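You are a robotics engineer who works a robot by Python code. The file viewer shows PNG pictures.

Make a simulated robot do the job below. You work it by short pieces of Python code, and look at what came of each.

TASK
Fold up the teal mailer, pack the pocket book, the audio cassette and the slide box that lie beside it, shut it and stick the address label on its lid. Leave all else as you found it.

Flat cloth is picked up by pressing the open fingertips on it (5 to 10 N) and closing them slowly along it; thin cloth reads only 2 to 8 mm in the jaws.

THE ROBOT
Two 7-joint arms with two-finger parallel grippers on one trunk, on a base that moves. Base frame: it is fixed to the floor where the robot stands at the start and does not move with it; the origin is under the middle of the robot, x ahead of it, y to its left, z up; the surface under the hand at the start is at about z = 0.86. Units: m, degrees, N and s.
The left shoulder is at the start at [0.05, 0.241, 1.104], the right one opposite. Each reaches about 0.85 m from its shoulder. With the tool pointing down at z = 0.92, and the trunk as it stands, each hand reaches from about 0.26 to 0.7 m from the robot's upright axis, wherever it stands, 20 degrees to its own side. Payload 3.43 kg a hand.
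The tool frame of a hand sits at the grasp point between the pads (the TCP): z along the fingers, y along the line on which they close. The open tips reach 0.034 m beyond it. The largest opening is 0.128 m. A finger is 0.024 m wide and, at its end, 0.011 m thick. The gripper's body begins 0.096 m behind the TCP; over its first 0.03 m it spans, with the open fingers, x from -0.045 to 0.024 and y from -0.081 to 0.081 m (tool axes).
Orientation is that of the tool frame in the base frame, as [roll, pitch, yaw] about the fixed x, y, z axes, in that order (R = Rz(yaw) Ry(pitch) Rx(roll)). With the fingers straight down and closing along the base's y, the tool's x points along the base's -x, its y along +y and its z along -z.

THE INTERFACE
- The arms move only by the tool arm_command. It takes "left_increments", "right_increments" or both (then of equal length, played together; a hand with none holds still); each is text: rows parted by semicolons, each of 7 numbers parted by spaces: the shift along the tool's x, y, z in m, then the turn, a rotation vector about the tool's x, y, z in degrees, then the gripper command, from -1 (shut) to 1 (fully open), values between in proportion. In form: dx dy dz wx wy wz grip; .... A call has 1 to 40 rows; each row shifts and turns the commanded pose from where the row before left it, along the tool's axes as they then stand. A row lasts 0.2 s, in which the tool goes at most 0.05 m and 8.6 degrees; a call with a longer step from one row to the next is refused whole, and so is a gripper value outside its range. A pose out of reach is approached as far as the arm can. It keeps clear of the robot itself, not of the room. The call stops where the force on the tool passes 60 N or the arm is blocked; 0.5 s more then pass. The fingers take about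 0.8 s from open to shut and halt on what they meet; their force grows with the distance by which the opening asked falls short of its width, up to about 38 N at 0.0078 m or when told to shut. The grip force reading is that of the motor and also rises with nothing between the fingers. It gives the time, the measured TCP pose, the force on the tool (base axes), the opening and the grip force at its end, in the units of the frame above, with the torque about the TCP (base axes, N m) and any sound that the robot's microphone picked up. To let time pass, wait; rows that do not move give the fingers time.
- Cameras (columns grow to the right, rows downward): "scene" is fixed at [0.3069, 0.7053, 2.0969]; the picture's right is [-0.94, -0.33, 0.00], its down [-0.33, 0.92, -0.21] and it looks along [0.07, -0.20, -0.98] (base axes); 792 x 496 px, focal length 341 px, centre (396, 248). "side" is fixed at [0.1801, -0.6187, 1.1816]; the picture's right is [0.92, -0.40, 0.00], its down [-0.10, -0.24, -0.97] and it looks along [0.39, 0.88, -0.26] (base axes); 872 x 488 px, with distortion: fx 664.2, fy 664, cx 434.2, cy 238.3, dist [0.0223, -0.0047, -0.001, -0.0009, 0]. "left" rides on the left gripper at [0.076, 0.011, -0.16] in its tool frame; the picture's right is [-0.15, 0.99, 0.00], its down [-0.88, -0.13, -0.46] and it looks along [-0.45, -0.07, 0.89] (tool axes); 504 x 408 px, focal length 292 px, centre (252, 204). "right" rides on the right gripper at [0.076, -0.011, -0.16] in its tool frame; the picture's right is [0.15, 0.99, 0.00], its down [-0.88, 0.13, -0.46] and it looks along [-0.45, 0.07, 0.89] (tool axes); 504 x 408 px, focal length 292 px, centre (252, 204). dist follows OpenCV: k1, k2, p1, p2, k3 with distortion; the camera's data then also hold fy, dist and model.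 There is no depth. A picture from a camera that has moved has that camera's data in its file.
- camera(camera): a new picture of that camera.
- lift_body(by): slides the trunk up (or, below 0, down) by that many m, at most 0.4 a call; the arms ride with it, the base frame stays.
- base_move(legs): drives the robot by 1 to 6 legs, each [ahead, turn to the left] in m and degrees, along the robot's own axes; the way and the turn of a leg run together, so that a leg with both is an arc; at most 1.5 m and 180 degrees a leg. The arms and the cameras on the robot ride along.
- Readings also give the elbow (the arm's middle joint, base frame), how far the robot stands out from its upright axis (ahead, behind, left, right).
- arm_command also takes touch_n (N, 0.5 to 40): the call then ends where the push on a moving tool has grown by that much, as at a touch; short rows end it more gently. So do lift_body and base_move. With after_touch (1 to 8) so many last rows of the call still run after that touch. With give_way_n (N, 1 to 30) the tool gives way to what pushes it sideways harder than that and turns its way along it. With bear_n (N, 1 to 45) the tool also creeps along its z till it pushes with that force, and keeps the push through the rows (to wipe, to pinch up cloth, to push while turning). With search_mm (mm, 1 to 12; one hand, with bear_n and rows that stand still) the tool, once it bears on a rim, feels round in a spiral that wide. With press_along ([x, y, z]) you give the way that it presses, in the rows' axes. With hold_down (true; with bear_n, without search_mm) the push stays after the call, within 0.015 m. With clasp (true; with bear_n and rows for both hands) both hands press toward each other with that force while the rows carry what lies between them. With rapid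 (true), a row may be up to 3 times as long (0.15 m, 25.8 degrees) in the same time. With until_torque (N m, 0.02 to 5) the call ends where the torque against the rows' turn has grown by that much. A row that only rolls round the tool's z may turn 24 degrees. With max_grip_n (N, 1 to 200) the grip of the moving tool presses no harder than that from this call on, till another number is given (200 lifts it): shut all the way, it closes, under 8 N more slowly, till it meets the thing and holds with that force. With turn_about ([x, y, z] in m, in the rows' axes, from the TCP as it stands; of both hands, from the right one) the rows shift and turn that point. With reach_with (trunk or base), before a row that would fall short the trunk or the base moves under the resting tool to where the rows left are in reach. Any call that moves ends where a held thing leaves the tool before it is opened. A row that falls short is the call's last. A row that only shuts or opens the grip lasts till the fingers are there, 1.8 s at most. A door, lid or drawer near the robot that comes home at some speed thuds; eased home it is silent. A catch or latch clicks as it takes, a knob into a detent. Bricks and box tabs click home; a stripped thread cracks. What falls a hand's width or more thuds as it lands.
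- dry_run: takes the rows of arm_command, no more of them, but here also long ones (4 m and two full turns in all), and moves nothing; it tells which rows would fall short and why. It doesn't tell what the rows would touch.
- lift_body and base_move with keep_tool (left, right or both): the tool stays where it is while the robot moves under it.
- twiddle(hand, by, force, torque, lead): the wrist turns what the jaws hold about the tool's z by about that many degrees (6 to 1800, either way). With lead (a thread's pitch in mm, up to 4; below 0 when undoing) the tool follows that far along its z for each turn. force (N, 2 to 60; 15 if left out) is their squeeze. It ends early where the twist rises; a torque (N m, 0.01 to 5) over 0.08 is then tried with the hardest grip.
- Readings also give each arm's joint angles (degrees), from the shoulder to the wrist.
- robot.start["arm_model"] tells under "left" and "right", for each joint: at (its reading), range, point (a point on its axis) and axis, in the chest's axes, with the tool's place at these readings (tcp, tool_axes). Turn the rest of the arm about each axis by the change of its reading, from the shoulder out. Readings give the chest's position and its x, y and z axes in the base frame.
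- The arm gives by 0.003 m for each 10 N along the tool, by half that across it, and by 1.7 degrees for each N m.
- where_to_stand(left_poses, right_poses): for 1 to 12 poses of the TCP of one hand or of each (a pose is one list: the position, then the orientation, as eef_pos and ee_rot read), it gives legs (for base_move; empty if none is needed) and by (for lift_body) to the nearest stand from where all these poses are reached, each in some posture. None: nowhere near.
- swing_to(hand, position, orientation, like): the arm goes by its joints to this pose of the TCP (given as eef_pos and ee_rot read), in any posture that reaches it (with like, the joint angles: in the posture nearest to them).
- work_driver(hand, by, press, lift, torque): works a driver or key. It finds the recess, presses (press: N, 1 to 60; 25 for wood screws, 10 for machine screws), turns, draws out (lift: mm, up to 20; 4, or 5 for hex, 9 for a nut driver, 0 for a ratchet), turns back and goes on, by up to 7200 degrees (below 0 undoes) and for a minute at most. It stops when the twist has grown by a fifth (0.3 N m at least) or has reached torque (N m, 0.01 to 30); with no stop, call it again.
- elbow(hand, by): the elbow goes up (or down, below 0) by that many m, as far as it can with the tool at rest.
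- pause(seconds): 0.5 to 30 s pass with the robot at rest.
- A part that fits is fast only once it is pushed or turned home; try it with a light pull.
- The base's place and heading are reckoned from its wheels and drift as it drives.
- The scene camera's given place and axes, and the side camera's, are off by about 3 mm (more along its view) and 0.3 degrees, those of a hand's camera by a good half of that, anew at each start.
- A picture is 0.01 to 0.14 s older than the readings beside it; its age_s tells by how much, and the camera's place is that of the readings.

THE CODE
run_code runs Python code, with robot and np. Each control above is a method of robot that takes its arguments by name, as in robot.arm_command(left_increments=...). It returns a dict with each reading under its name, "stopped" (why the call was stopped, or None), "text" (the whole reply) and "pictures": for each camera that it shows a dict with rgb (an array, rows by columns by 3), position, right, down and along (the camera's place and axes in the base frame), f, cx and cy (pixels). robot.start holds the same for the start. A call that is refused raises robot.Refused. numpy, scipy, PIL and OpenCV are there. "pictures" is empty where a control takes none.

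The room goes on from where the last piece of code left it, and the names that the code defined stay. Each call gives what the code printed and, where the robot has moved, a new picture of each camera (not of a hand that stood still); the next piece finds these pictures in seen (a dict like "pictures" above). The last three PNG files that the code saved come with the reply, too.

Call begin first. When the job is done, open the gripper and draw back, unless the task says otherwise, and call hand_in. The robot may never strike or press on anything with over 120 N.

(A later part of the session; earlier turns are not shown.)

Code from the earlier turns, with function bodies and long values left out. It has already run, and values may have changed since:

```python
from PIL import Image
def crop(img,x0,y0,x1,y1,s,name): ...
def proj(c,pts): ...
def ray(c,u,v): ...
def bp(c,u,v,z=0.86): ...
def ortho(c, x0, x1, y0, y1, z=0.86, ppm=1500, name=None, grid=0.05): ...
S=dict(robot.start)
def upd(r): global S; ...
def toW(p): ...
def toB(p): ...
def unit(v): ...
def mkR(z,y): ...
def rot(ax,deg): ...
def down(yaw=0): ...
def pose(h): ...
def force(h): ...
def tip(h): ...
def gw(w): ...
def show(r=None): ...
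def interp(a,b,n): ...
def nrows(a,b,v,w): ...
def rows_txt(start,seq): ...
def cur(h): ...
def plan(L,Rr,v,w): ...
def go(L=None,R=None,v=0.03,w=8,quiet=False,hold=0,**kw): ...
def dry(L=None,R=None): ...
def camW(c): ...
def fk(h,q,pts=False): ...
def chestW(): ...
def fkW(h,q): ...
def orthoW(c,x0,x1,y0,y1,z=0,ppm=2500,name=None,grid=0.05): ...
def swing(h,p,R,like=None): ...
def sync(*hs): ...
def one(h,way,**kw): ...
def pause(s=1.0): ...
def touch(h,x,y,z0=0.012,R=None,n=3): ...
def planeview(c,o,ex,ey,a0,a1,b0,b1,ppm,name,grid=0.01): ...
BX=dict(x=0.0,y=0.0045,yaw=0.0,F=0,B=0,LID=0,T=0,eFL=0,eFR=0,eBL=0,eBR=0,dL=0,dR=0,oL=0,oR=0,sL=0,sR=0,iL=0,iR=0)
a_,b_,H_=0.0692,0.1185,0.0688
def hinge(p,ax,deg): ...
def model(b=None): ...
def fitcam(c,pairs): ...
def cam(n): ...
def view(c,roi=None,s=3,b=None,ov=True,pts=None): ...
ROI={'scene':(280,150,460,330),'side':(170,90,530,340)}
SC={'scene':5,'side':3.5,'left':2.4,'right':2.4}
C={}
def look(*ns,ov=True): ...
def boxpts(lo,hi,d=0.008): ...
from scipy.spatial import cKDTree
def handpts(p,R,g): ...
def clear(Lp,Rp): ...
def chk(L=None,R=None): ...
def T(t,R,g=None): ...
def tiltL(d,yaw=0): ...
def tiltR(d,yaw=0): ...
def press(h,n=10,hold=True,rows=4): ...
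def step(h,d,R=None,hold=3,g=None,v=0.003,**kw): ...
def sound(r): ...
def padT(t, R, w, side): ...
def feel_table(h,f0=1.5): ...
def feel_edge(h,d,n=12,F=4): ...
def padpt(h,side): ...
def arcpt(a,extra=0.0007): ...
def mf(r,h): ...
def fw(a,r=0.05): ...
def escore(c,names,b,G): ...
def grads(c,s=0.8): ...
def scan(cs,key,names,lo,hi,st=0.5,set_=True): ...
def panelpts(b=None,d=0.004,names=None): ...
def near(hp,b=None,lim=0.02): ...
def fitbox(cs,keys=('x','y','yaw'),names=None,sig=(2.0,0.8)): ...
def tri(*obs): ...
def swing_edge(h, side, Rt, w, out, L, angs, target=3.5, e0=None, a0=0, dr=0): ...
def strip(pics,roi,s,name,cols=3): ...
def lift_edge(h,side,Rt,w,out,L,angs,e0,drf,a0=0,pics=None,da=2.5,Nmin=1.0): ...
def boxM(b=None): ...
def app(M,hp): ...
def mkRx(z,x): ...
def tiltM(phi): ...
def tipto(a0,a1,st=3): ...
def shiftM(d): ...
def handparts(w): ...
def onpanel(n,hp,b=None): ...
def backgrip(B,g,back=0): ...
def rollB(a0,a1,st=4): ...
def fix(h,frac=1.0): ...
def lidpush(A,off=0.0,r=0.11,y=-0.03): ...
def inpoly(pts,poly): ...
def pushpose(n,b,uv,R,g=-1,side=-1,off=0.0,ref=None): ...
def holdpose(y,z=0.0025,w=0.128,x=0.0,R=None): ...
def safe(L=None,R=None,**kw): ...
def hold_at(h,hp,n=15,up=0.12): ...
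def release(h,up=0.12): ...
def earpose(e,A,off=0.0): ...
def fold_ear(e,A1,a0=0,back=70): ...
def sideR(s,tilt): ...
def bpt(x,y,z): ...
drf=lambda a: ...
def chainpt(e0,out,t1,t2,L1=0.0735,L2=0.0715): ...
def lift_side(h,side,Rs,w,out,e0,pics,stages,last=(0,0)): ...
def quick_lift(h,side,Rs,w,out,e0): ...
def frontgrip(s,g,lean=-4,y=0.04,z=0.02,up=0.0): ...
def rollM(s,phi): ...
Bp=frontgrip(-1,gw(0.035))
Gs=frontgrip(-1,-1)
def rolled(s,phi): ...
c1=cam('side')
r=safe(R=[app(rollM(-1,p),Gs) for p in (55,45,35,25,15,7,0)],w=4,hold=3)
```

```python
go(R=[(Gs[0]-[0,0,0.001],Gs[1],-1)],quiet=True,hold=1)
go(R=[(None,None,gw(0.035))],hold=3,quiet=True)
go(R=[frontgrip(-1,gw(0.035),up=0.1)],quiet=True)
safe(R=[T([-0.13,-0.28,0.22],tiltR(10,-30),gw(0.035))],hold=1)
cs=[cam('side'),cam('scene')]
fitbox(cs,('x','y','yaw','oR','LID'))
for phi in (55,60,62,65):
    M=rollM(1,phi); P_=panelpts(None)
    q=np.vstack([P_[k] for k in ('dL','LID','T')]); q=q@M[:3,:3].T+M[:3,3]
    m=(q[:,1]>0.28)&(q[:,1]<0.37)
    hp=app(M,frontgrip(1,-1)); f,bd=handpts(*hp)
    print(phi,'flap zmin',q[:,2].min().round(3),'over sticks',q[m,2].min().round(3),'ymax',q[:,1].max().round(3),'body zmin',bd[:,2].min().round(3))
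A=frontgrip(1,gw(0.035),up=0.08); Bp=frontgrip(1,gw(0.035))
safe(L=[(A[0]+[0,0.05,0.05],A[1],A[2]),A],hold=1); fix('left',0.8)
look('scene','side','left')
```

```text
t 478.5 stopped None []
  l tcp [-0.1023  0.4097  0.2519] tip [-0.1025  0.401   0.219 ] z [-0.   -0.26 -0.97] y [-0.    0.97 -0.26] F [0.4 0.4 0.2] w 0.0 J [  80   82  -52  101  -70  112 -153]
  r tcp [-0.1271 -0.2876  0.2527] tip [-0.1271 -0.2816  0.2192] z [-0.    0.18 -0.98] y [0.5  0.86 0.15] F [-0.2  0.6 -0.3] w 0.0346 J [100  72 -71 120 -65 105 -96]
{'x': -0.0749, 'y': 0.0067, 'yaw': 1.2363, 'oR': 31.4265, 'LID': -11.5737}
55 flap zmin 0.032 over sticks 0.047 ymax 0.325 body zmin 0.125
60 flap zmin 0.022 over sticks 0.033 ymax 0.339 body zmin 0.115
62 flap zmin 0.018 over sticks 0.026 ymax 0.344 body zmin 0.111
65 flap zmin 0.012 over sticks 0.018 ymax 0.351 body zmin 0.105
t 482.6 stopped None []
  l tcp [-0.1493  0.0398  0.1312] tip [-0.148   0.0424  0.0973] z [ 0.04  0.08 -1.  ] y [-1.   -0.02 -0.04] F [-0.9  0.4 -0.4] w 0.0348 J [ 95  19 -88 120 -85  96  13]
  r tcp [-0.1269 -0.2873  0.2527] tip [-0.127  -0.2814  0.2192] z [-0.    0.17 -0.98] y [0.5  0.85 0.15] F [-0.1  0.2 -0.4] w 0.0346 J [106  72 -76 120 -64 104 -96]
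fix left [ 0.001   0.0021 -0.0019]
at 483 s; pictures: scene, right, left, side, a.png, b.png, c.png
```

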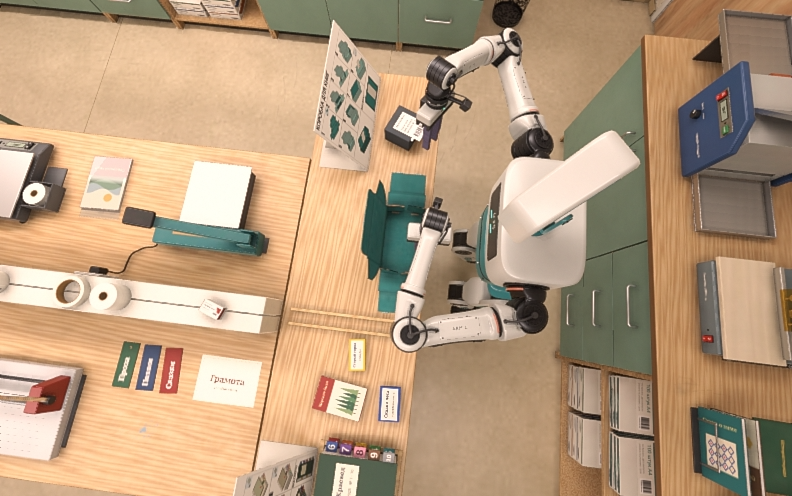

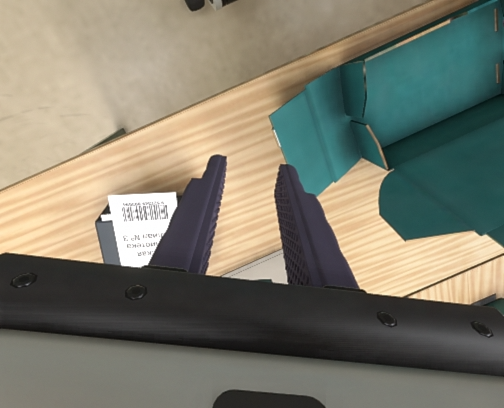

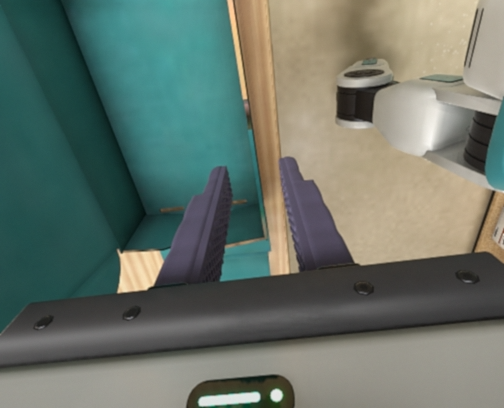

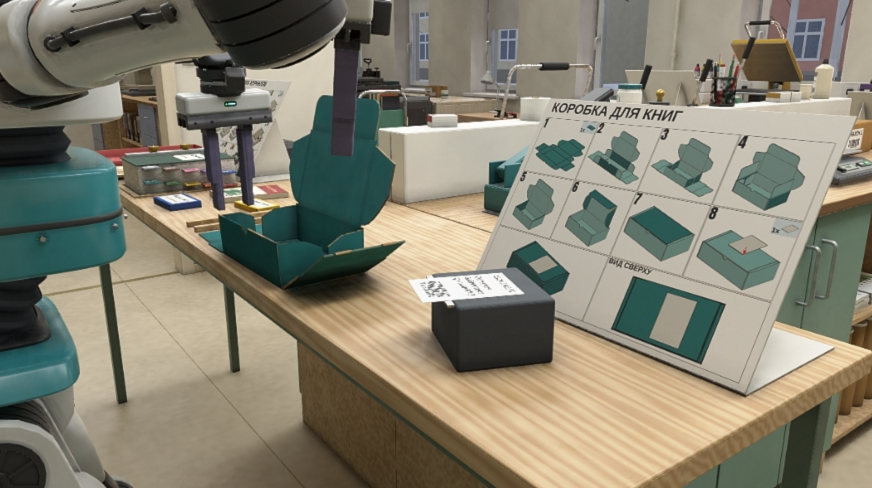

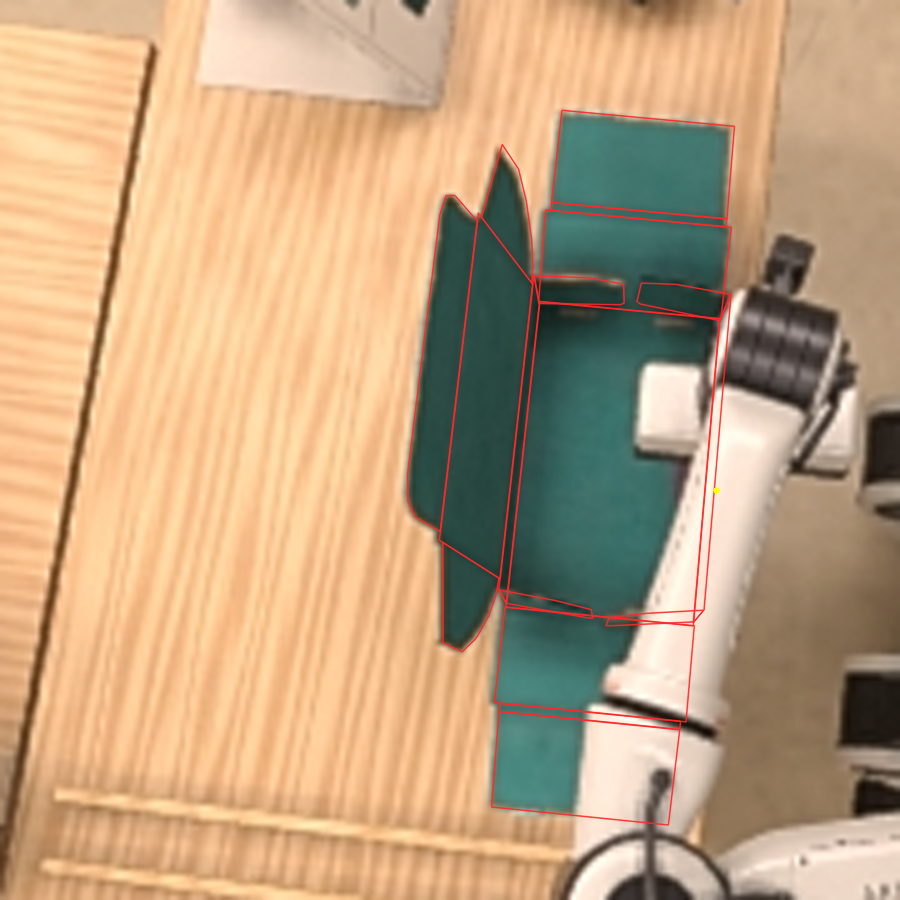

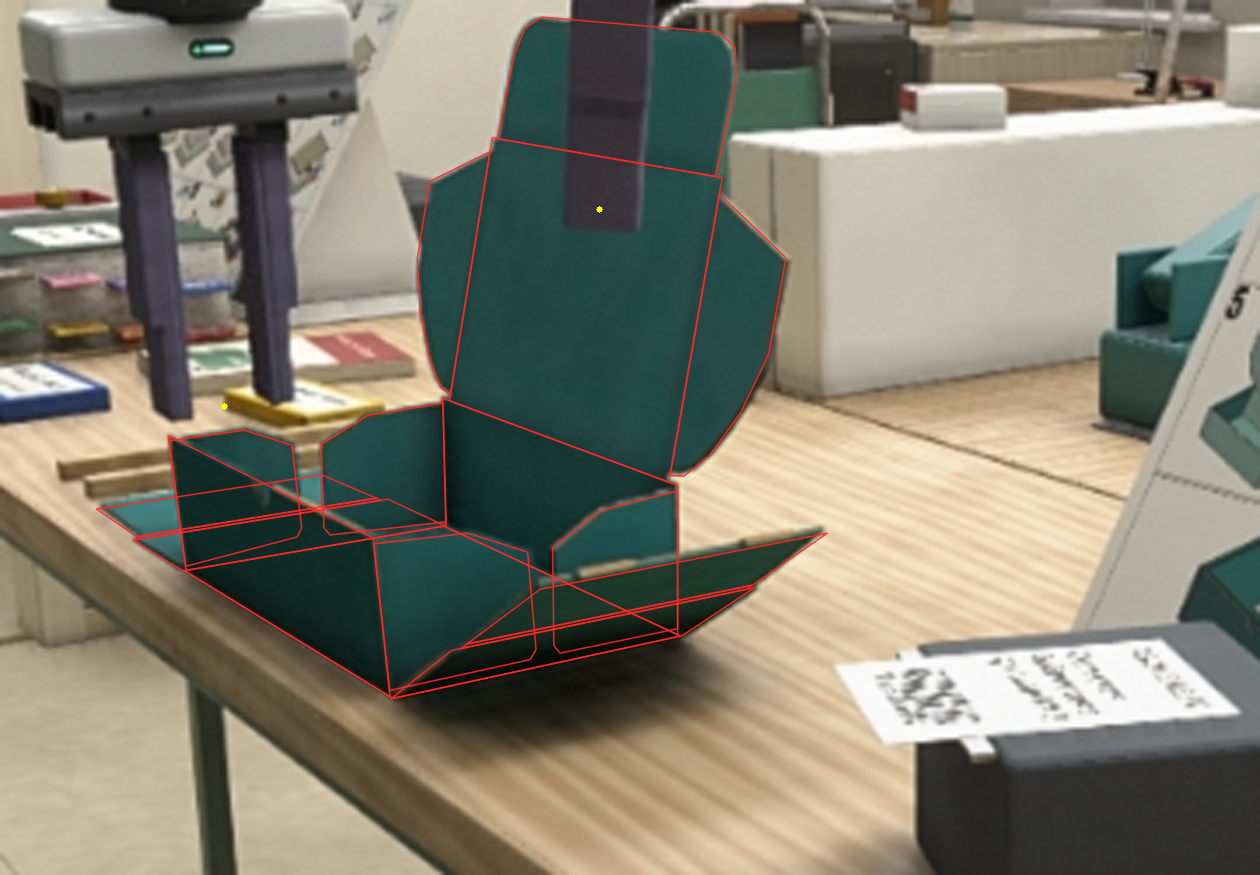

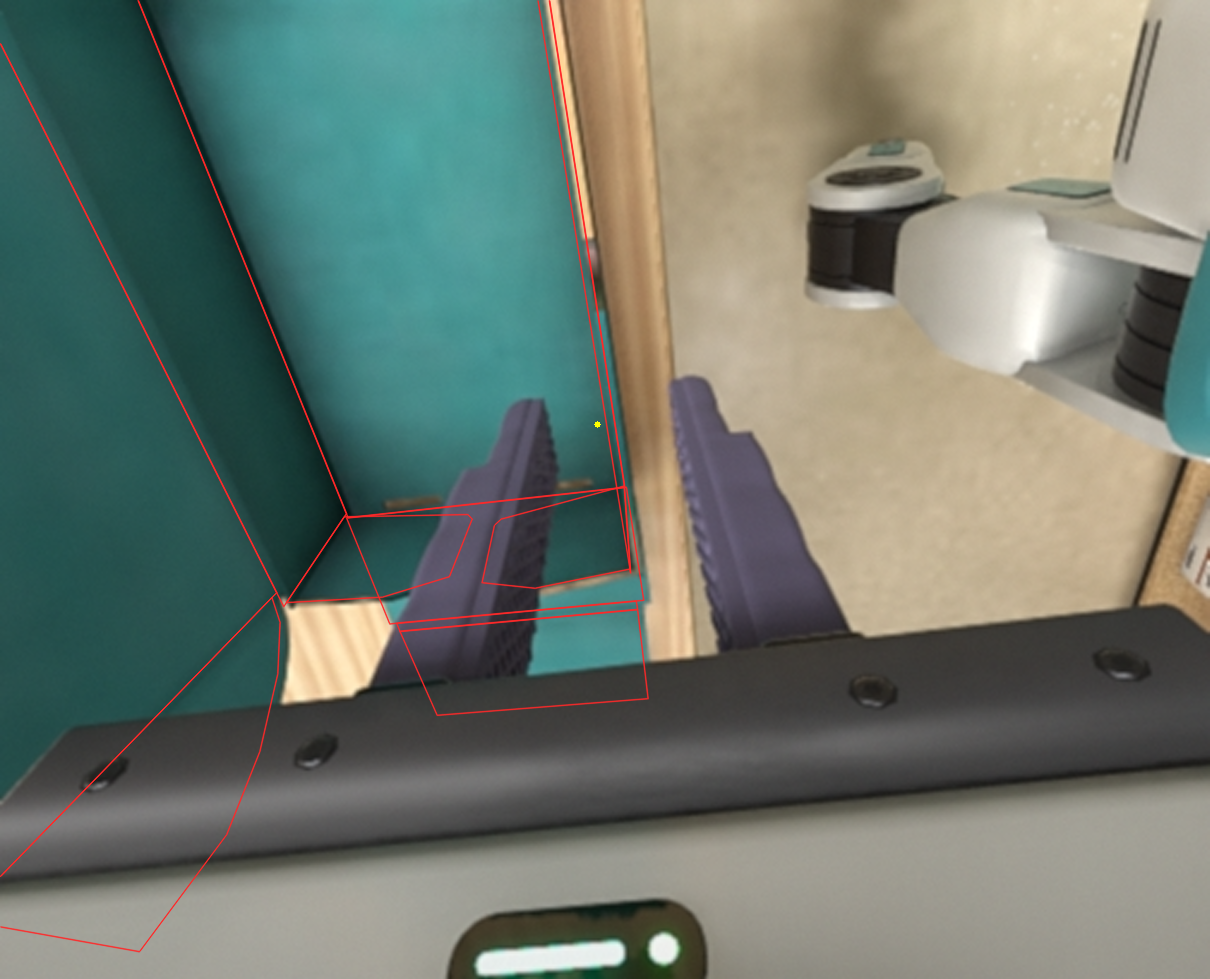

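```python
safe(L=[Bp],v=0.02,hold=1); fix('left',0.8)
go(L=[Bp],hold=1,quiet=True)
Gs=frontgrip(1,-1)
go(L=[(Bp[0],Bp[1],gw(0.008))],hold=3,quiet=True)
r=go(L=[Gs],hold=7)
assert 0.001<S['left_gripper_width']<0.004
r=safe(L=[app(rollM(1,p),Gs) for p in (10,20,30,40,50)],w=4,hold=3); print(mf(r,'left'))
look('scene','side',ov=False)
```

```text
t 483.8 stopped None []
  l tcp [-0.1477  0.0419  0.0557] tip [-0.1465  0.0446  0.0218] z [ 0.04  0.08 -1.  ] y [-1.   -0.02 -0.04] F [-0.2 -0.1 -0.1] w 0.0348 J [ 89  19 -97 120 -96  89  13]
  r tcp [-0.1267 -0.2872  0.2527] tip [-0.1268 -0.2813  0.2192] z [-0.    0.17 -0.98] y [0.5  0.85 0.15] F [-0.5  0.6  0. ] w 0.0346 J [105  72 -76 120 -64 104 -96]
fix left [-0.0004 -0.0007  0.0015]
t 487.9 stopped None []
  l tcp [-0.1481  0.0421  0.0538] tip [-0.1467  0.0447  0.0199] z [ 0.04  0.08 -1.  ] y [-1.   -0.02 -0.04] F [ 0.3 -0.3  0.4] w 0.0029 J [ 88  19 -97 120 -96  89  13]
  r tcp [-0.1269 -0.2873  0.2527] tip [-0.127  -0.2814  0.2192] z [-0.    0.17 -0.98] y [0.5  0.85 0.15] F [0.3 0.3 0.4] w 0.0346 J [105  72 -76 120 -64 104 -96]
t 491.6 stopped None []
  l tcp [-0.1498  0.1131  0.0976] tip [-0.1479  0.0888  0.0739] z [ 0.06 -0.72 -0.7 ] y [-1.   -0.05 -0.03] F [ 0.3 -0.4  0.7] w 0.0029 J [ 70  75 -84 135 -78  44 -38]
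  r tcp [-0.127  -0.2874  0.2527] tip [-0.1271 -0.2815  0.2192] z [-0.    0.17 -0.98] y [0.5  0.85 0.15] F [ 0.7 -0.  -0.3] w 0.0346 J [105  72 -76 120 -64 104 -96]
[-0.2 -0.4  0.9]
at 492 s; pictures: scene, left, side, a.png, b.png
```

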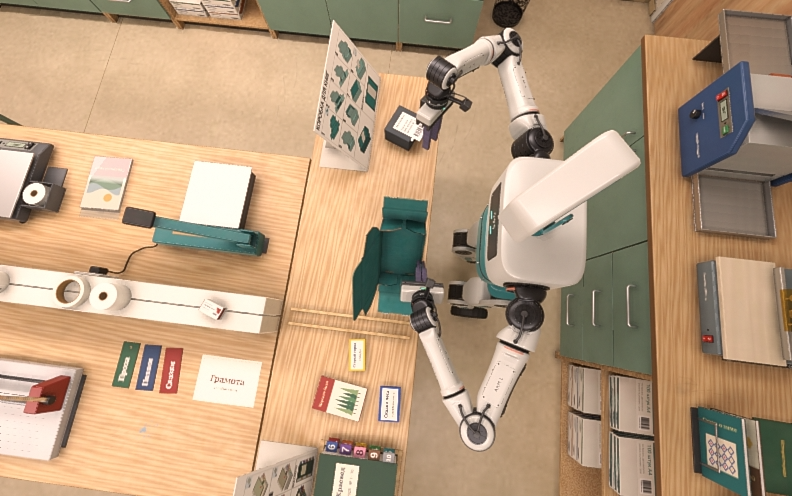

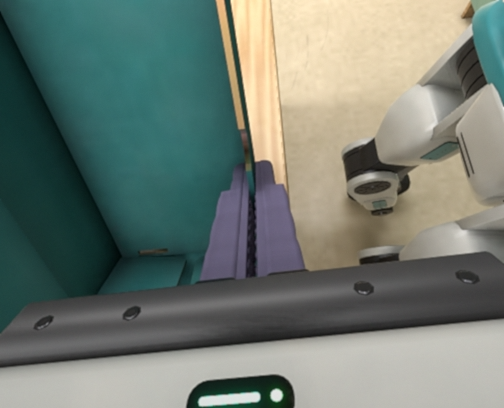

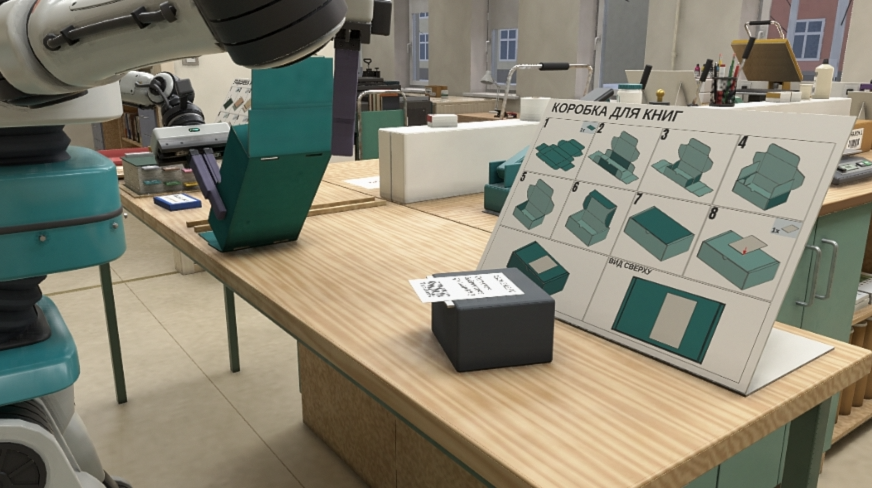

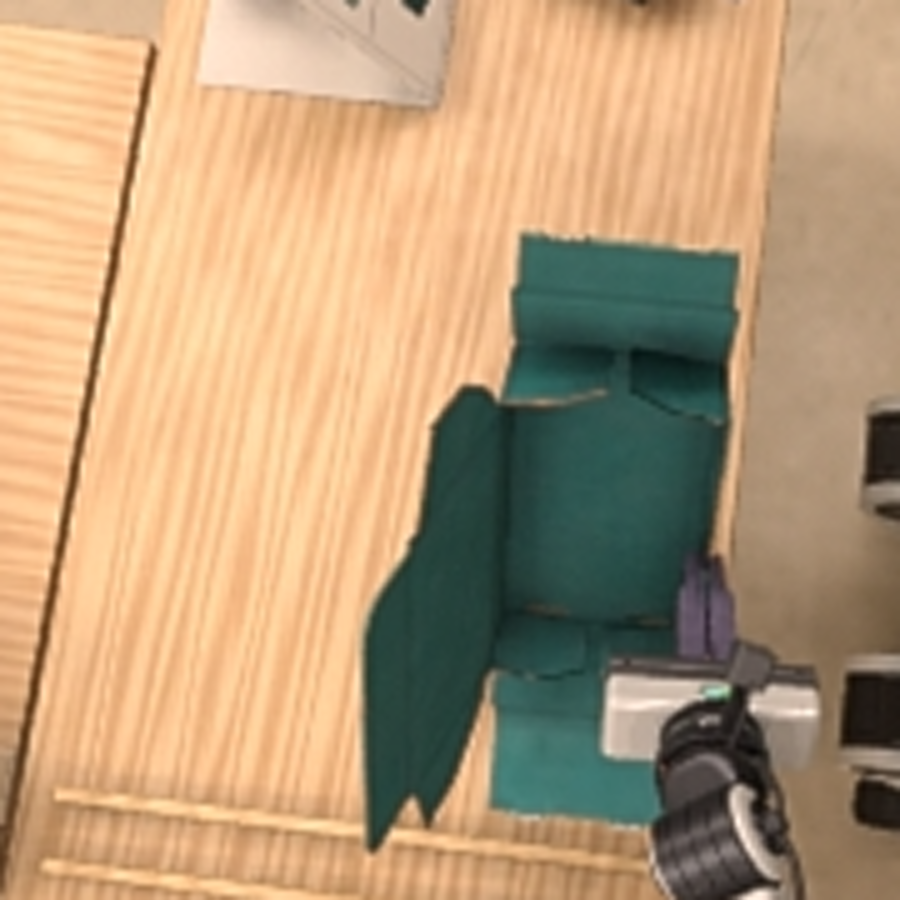

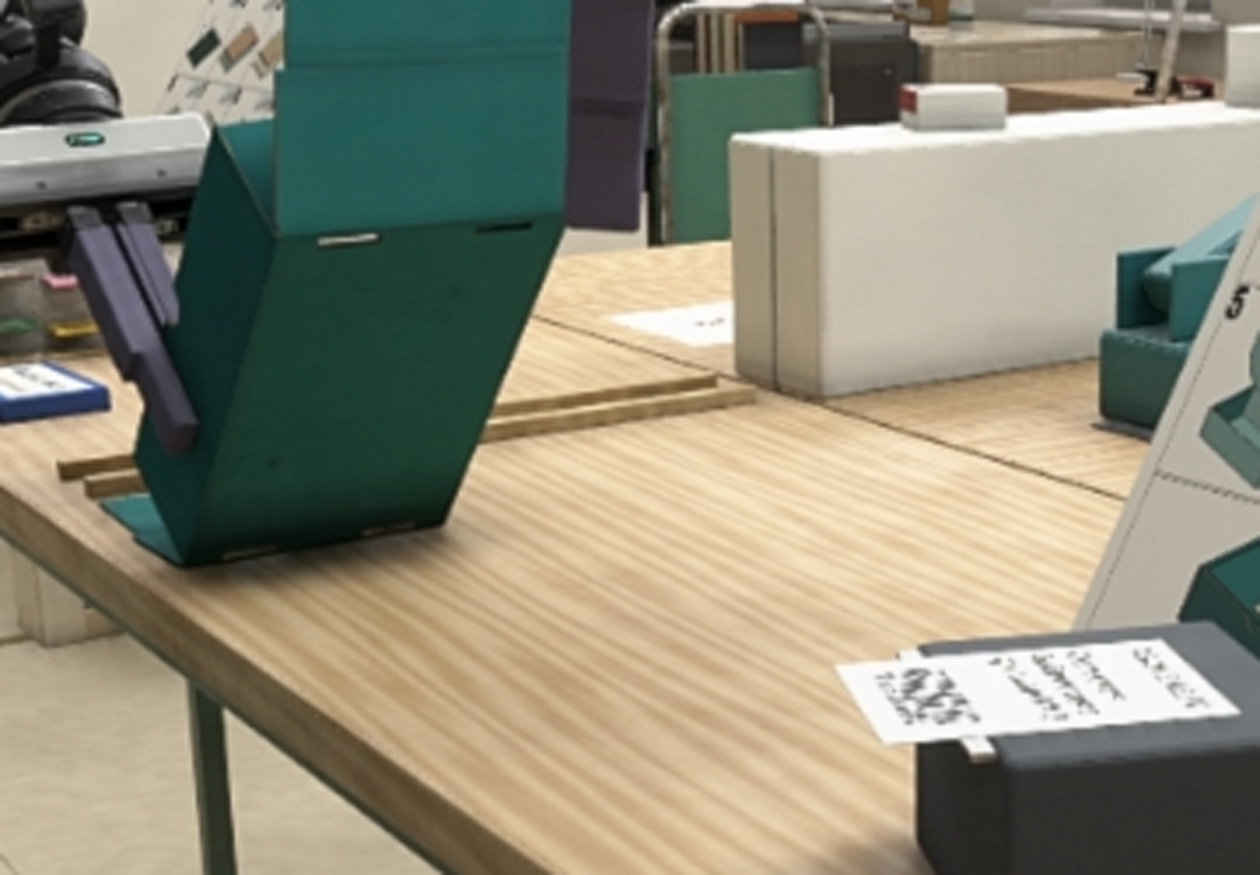

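```python
r=safe(L=[app(rollM(1,p),Gs) for p in (57,63)],w=3,hold=3); print(mf(r,'left'))
c1=cam('side'); Image.fromarray(view(c1,ROI['side'],SC['side'],ov=False)).save('c.png')
r=safe(L=[app(rollM(1,p),Gs) for p in (55,45,35,25,15,7,0)],w=4,hold=3); print(mf(r,'left'))
go(L=[(None,None,gw(0.035))],hold=3,quiet=True)
go(L=[frontgrip(1,gw(0.035),up=0.1)],quiet=True)
safe(L=[T([-0.12,0.30,0.22],tiltL(10,30),gw(0.035))],hold=1)
cs=[cam('side'),cam('scene'),cam('left'),cam('right')]
print(scan(cs[:2],'oL',['oL','iL'],0,60))
fitbox(cs[:2],('x','y','yaw','oR','oL','LID'))
look('scene','side','left')
```

```text
t 493.3 stopped None []
  l tcp [-0.1496  0.1347  0.0971] tip [-0.1477  0.1057  0.0795] z [ 0.06 -0.85 -0.52] y [-1.   -0.05 -0.02] F [ 0.4 -0.5  1.5] w 0.0029 J [ 60  82 -83 130 -50  37 -74]
  r tcp [-0.127  -0.2874  0.2527] tip [-0.1271 -0.2815  0.2192] z [-0.    0.17 -0.98] y [0.5  0.85 0.15] F [0.7 1.2 0.8] w 0.0346 J [105  72 -76 120 -64 104 -96]
[-0.1 -0.1  1. ]
t 497.6 stopped None []
  l tcp [-0.147   0.0431  0.0546] tip [-0.1458  0.0454  0.0207] z [ 0.04  0.07 -1.  ] y [-1.   -0.02 -0.04] F [ 0.2  0.9 -0.1] w 0.0029 J [ 88  20 -97 120 -96  88  12]
  r tcp [-0.1269 -0.2873  0.2528] tip [-0.127  -0.2814  0.2193] z [-0.    0.17 -0.98] y [0.5  0.85 0.15] F [-0.   1.2  0.5] w 0.0346 J [104  72 -74 120 -64 104 -96]
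[ 0.1 -0.1 -0.3]
t 503.0 stopped None []
  l tcp [-0.12    0.3096  0.2542] tip [-0.12    0.3038  0.2207] z [-0.   -0.17 -0.99] y [-0.5   0.85 -0.15] F [-0.5  0.6  0.6] w 0.0349 J [  95   74  -65  117  -67  108 -100]
  r tcp [-0.1269 -0.2874  0.2525] tip [-0.127  -0.2815  0.219 ] z [-0.    0.17 -0.98] y [0.5  0.85 0.15] F [0.6 0.1 0.2] w 0.0346 J [103  73 -74 120 -65 105 -96]
30.0
{'x': -0.0753, 'y': 0.0086, 'yaw': 1.3108, 'oR': 29.6072, 'oL': 30.1512, 'LID': -11.9284}
at 503 s; pictures: scene, left, side, a.png, b.png, c.png
```

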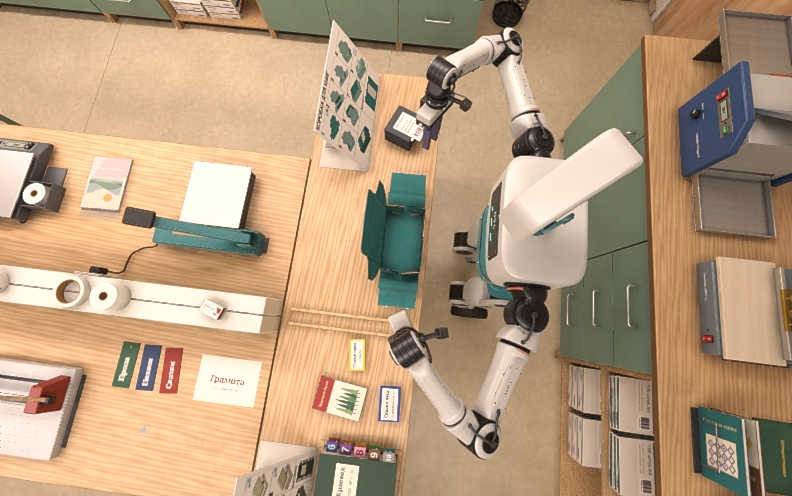

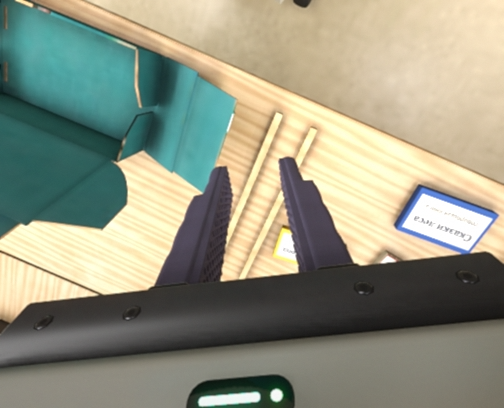

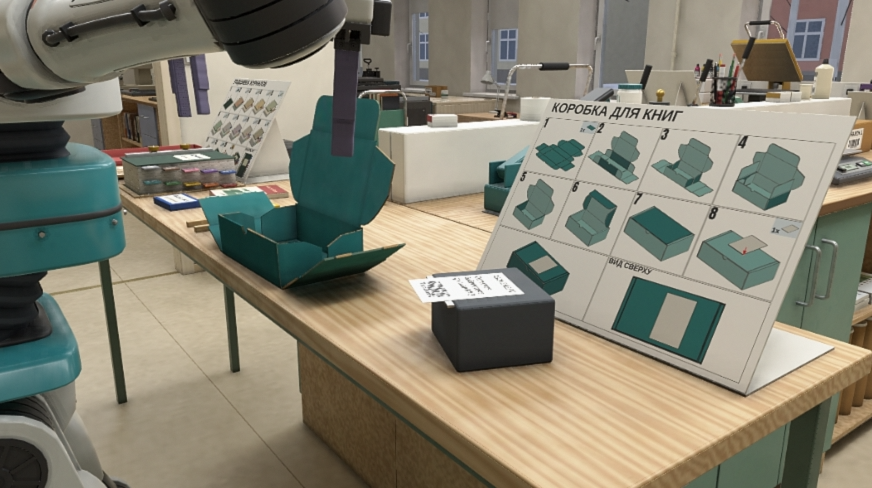

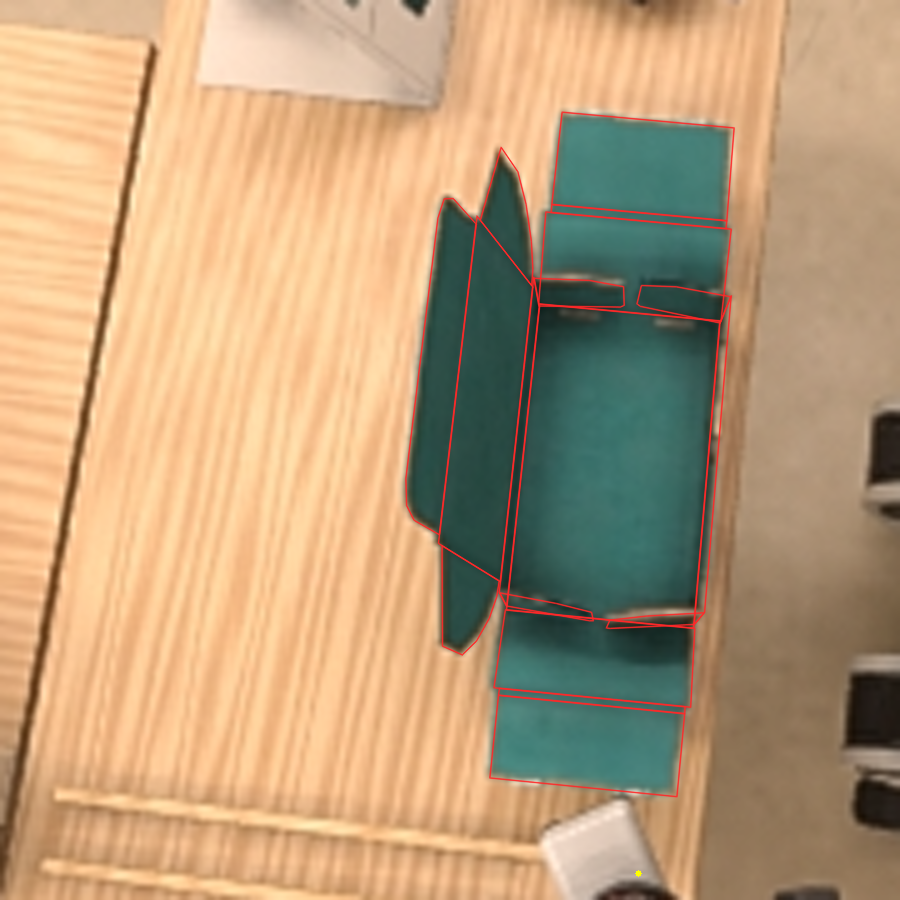

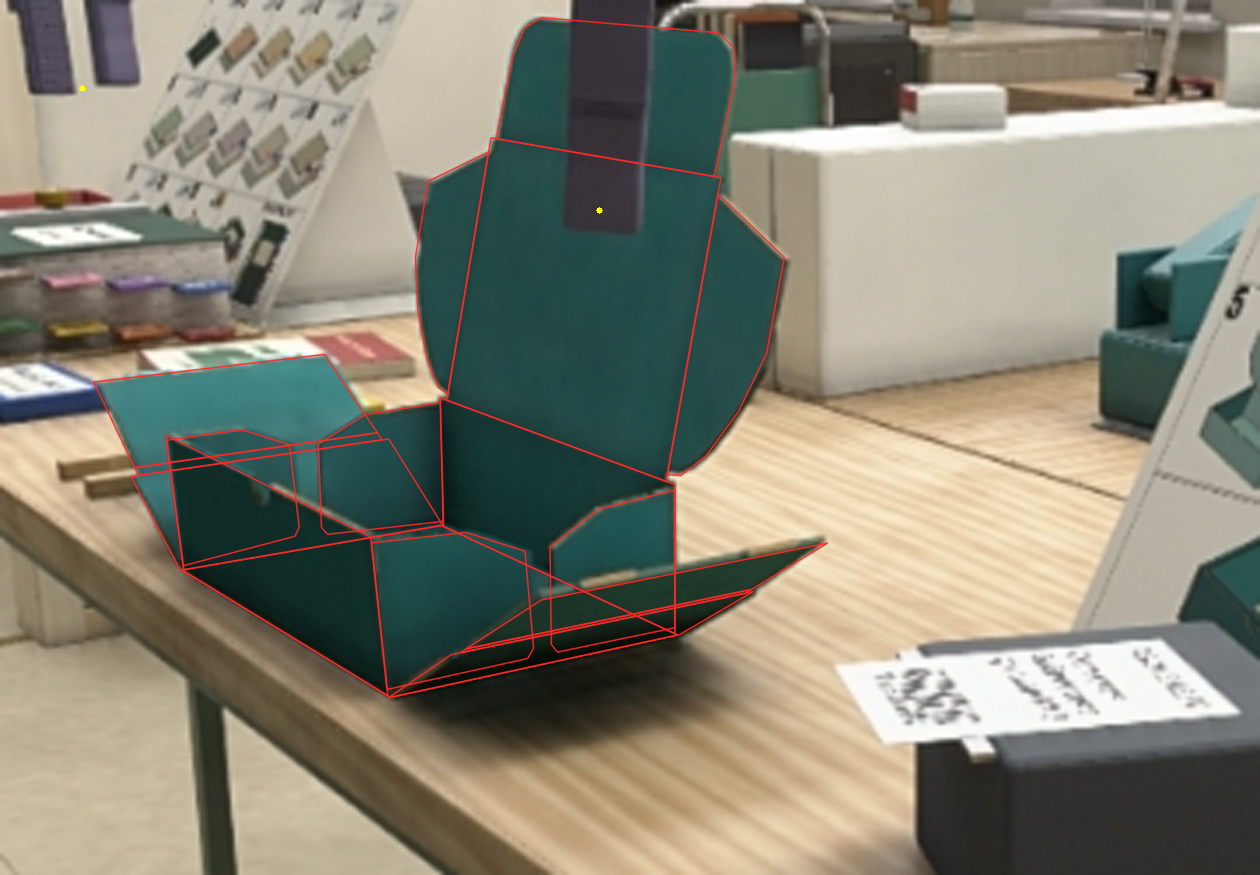

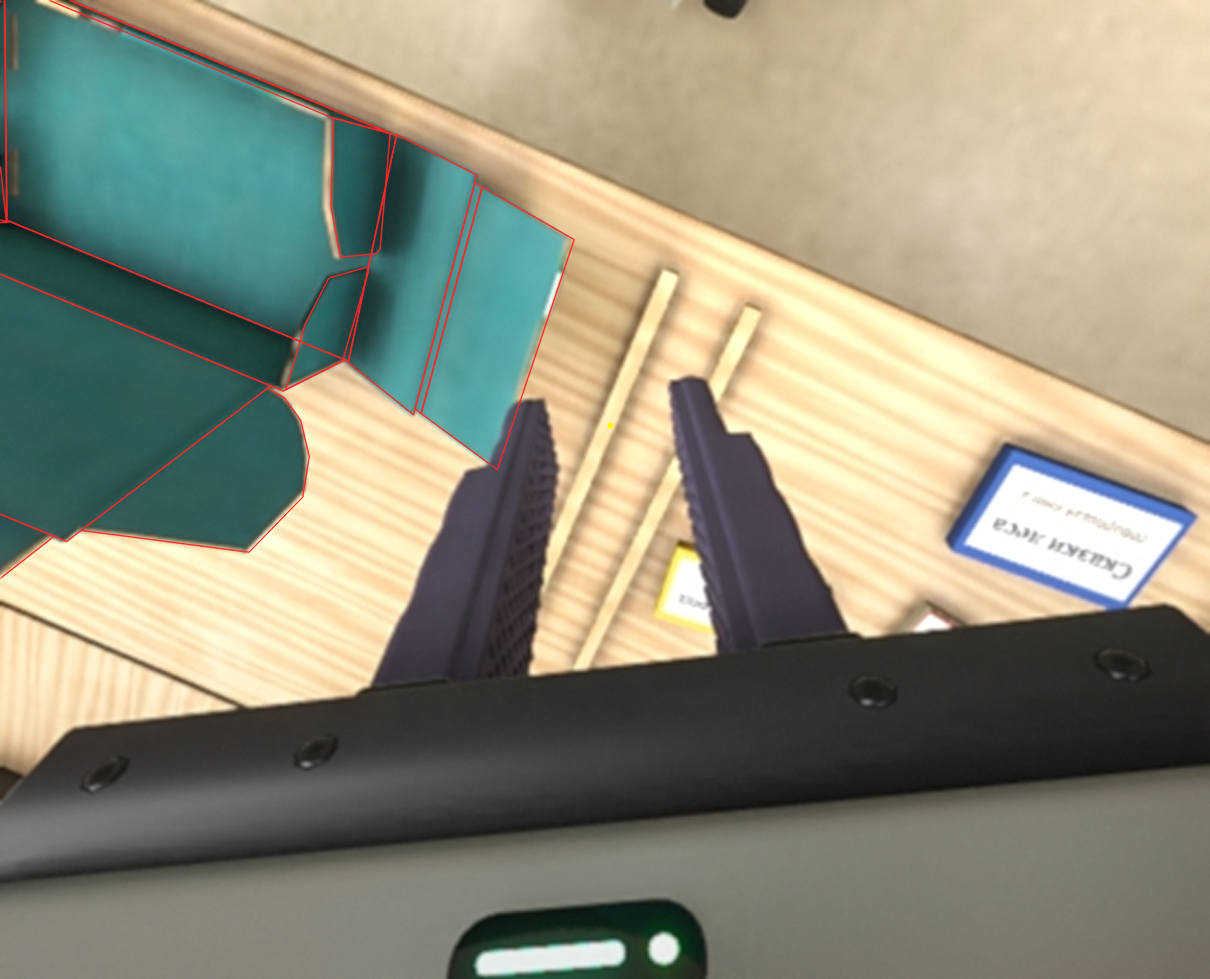

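```python
def sp(s,u,z,tilt,w,x=0.0):
    R=tiltL(tilt) if s>0 else tiltR(tilt)
    return app(boxM(),padT([x,s*(b_+0.00115-u),z],R,w,s))
def wallpush(s,th,tilt,r=0.052,off=0.0):
    n='oL' if s>0 else 'oR'
    return pushpose(n,{**BX,n:th},(0,s*(b_+r)),sideR(s,tilt),-1,-1,off)
def holdside(s):  # hand of side s holds
    R=tiltL(38) if s>0 else tiltR(38)
    return app(boxM(),T([0,s*0.028,0.0025+0.006],R,-1))
HL=holdside(1); print('hold',near(HL), handpts(*HL)[0][:,2].min())
for th in (30,45,60,75,90):
    hp=wallpush(-1,th,45); print(th,(hp[0]+0.034*hp[1][:,2]).round(3),near(hp,{**BX,'oR':th}),clear(HL,hp))
for (u,z,t,w,i) in [(0,0.055,70,0.06,27),(0,0.055,45,0.06,56),(0,0.055,20,0.06,86),(0,0.055,0,0.06,107),(0,0.035,0,0.04,138),(0,0.025,0,0.01,178)]:
    hp=sp(-1,u,z,t,w); print(t,w,near(hp,{**BX,'oR':90,'sR':i/2,'iR':i/2}),clear(HL,hp),handpts(*hp)[1][:,2].min().round(3))
w0=wallpush(-1,30,45)
W0=(w0[0]+[0,-0.09,0],w0[1],-1); W00=(w0[0]+[0,-0.09,0.12],w0[1],-1)
print(near(W0),near(W00),near((w0[0]+[0,-0.09,0.06],w0[1],-1)), handpts(*W0)[1].min(0).round(3))
f,bd=handpts(*W0); m=(bd[:,1]<-0.35); print('over dispenser zmin',bd[m,2].min())
dry(R=[W00,W0,w0,wallpush(-1,90,45),sp(-1,0,0.055,70,0.06),sp(-1,0,0.055,35,0.06),sp(-1,0,0.055,0,0.06),sp(-1,0,0.025,0,0.01)])
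```

```text
hold ['f-base 1'] 0.0017277237714177565
30 [-0.071 -0.163  0.013] ['f-oR 0', 'f-sR 0', 'f-iR 0'] 0.183
45 [-0.072 -0.155  0.029] ['f-oR 1', 'f-sR 1', 'f-iR 1'] 0.177
60 [-0.072 -0.146  0.04 ] ['f-oR 1', 'f-sR 5', 'f-iR 7'] 0.169
75 [-0.072 -0.134  0.048] ['f-eFR 12', 'f-eBR 14', 'f-oR 1', 'f-sR 8', 'f-iR 11'] 0.159
90 [-0.072 -0.119  0.053] ['f-eFR 2', 'f-eBR 3', 'f-oR 2', 'f-sR 8', 'f-iR 13'] 0.146
70 0.06 ['f-eFR 1', 'f-eBR 1', 'f-oR 1', 'f-sR 16', 'f-iR 0'] 0.145 0.052
45 0.06 ['f-eFR 2', 'f-eBR 2', 'f-oR 1', 'f-sR 12', 'f-iR 0'] 0.124 0.111
20 0.06 ['f-eFR 1', 'f-eBR 2', 'f-oR 1', 'f-sR 7', 'f-iR 1'] 0.096 0.16
0 0.06 ['f-eFR 2', 'f-eBR 2', 'f-oR 1', 'f-sR 2', 'f-iR 0'] 0.058 0.185
0 0.04 ['f-eFR 1', 'f-eBR 1', 'f-oR 1', 'f-sR 2', 'f-iR 1'] 0.063 0.165
0 0.01 ['f-eFR 2', 'f-eBR 1', 'f-oR 1', 'f-sR 2', 'f-iR 1'] 0.078 0.155
[] [] ['f-iR 12'] [-0.179 -0.517  0.047]
over dispenser zmin 0.047204624926695846
every row is in reach
at 503 s; pictures: scene, side
```

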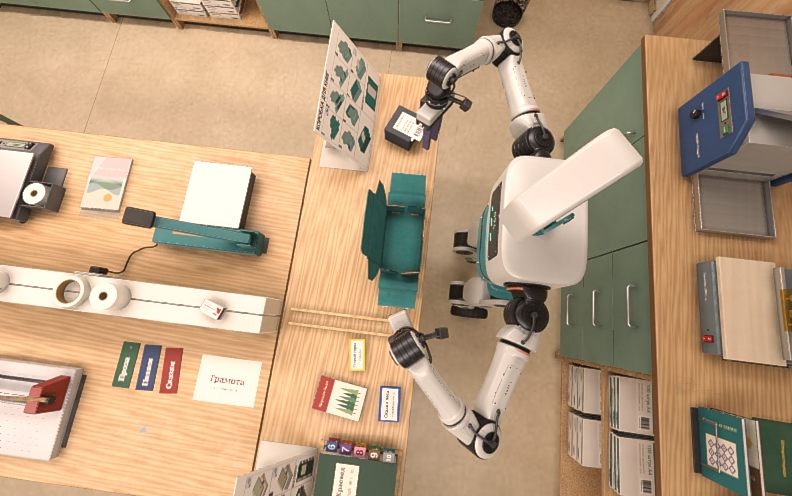

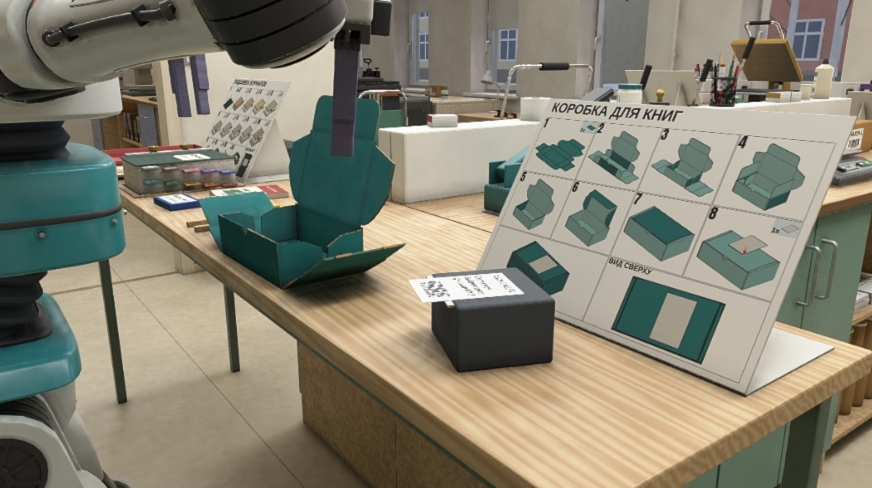

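```python
def quadpts(c4,z,n=25):
    c4=np.array(c4,float); a=np.linspace(0,1,n)
    return np.array([np.r_[(1-u)*((1-v)*c4[0]+v*c4[1])+u*((1-v)*c4[3]+v*c4[2]),z] for u in a for v in a])
DC=[(-0.06,-0.368),(-0.099,-0.469),(0,-0.512),(0.039,-0.411)]
DISP=np.vstack([quadpts(DC,z) for z in np.arange(0.0,0.085,0.01)]+[quadpts([(-0.088,-0.368),(-0.114,-0.436),(-0.02,-0.475),(0.008,-0.408)],0.082)])
tD=cKDTree(DISP)
def dclear(way,n=6):
    out=[]
    for a,b in zip(way[:-1],way[1:]):
        out.append(round(float(min(tD.query(np.vstack(handpts(*q)))[0].min() for q in interp(a,b,n))),3))
    return out
def fist(s,u,z,t): return app(boxM(),T([0,s*(b_-u),z],tiltL(t) if s>0 else tiltR(t),-1))
way=[fist(-1,-0.15,0.16,20),fist(-1,-0.137,0.035,22),fist(-1,-0.095,0.045,32),wallpush(-1,33,38,r=0.06,off=0.004),wallpush(-1,45,42,r=0.056),wallpush(-1,60,45),wallpush(-1,75,50),wallpush(-1,88,55),sp(-1,0,0.055,70,0.0),sp(-1,0,0.055,70,0.06),sp(-1,0,0.055,45,0.06)]
print(dclear(way)); print([near(q) for q in way[:4]]); print([handpts(*q)[0][:,2].min().round(3) for q in way])
go(L=[(None,None,-1)],R=[(None,None,-1)],hold=3,quiet=True)
hold_at('left',HL,20)
safe(R=way[:2],hold=1)
look('scene','side')
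```

```text
[0.043, 0.038, 0.035, 0.037, 0.044, 0.052, 0.058, 0.01, 0.015, 0.058]
[[], ['f-iR 13'], ['f-iR 0'], ['f-oR 0', 'f-sR 0', 'f-iR 1']]
[np.float64(0.156), np.float64(0.031), np.float64(0.039), np.float64(0.011), np.float64(0.024), np.float64(0.032), np.float64(0.04), np.float64(0.044), np.float64(0.045), np.float64(0.045), np.float64(0.047)]
fix left [ 0.0014 -0.0005 -0.0002]
t 510.6 stopped None []
  l tcp [-0.0767  0.0583  0.0339] tip [-0.076   0.0372  0.0073] z [ 0.02 -0.62 -0.78] y [-0.02  0.78 -0.62] F [-2.4  5.1 19.5] w 0.0001 J [  62   50  -79  115  -92   53 -122]
  r tcp [-0.1283 -0.2868  0.2533] tip [-0.1283 -0.2809  0.2198] z [-0.    0.17 -0.98] y [0.5  0.85 0.15] F [-0.5  0.7  0. ] w 0.0 J [103  72 -73 120 -65 105 -96]
t 513.6 stopped None []
  l tcp [-0.0766  0.0583  0.0337] tip [-0.0759  0.0371  0.0071] z [ 0.02 -0.62 -0.78] y [-0.01  0.78 -0.62] F [-2.   4.9 20.9] w 0.0001 J [  62   50  -79  115  -92   53 -122]
  r tcp [-0.0668 -0.2596  0.0683] tip [-0.0672 -0.2467  0.0368] z [-0.01  0.38 -0.93] y [-0.02  0.93  0.38] F [ 0.2 -0.1  0.1] w 0.0 J [  75   71  -82  112  -79   73 -144]
at 514 s; pictures: scene, right, left, side, a.png, b.png
```

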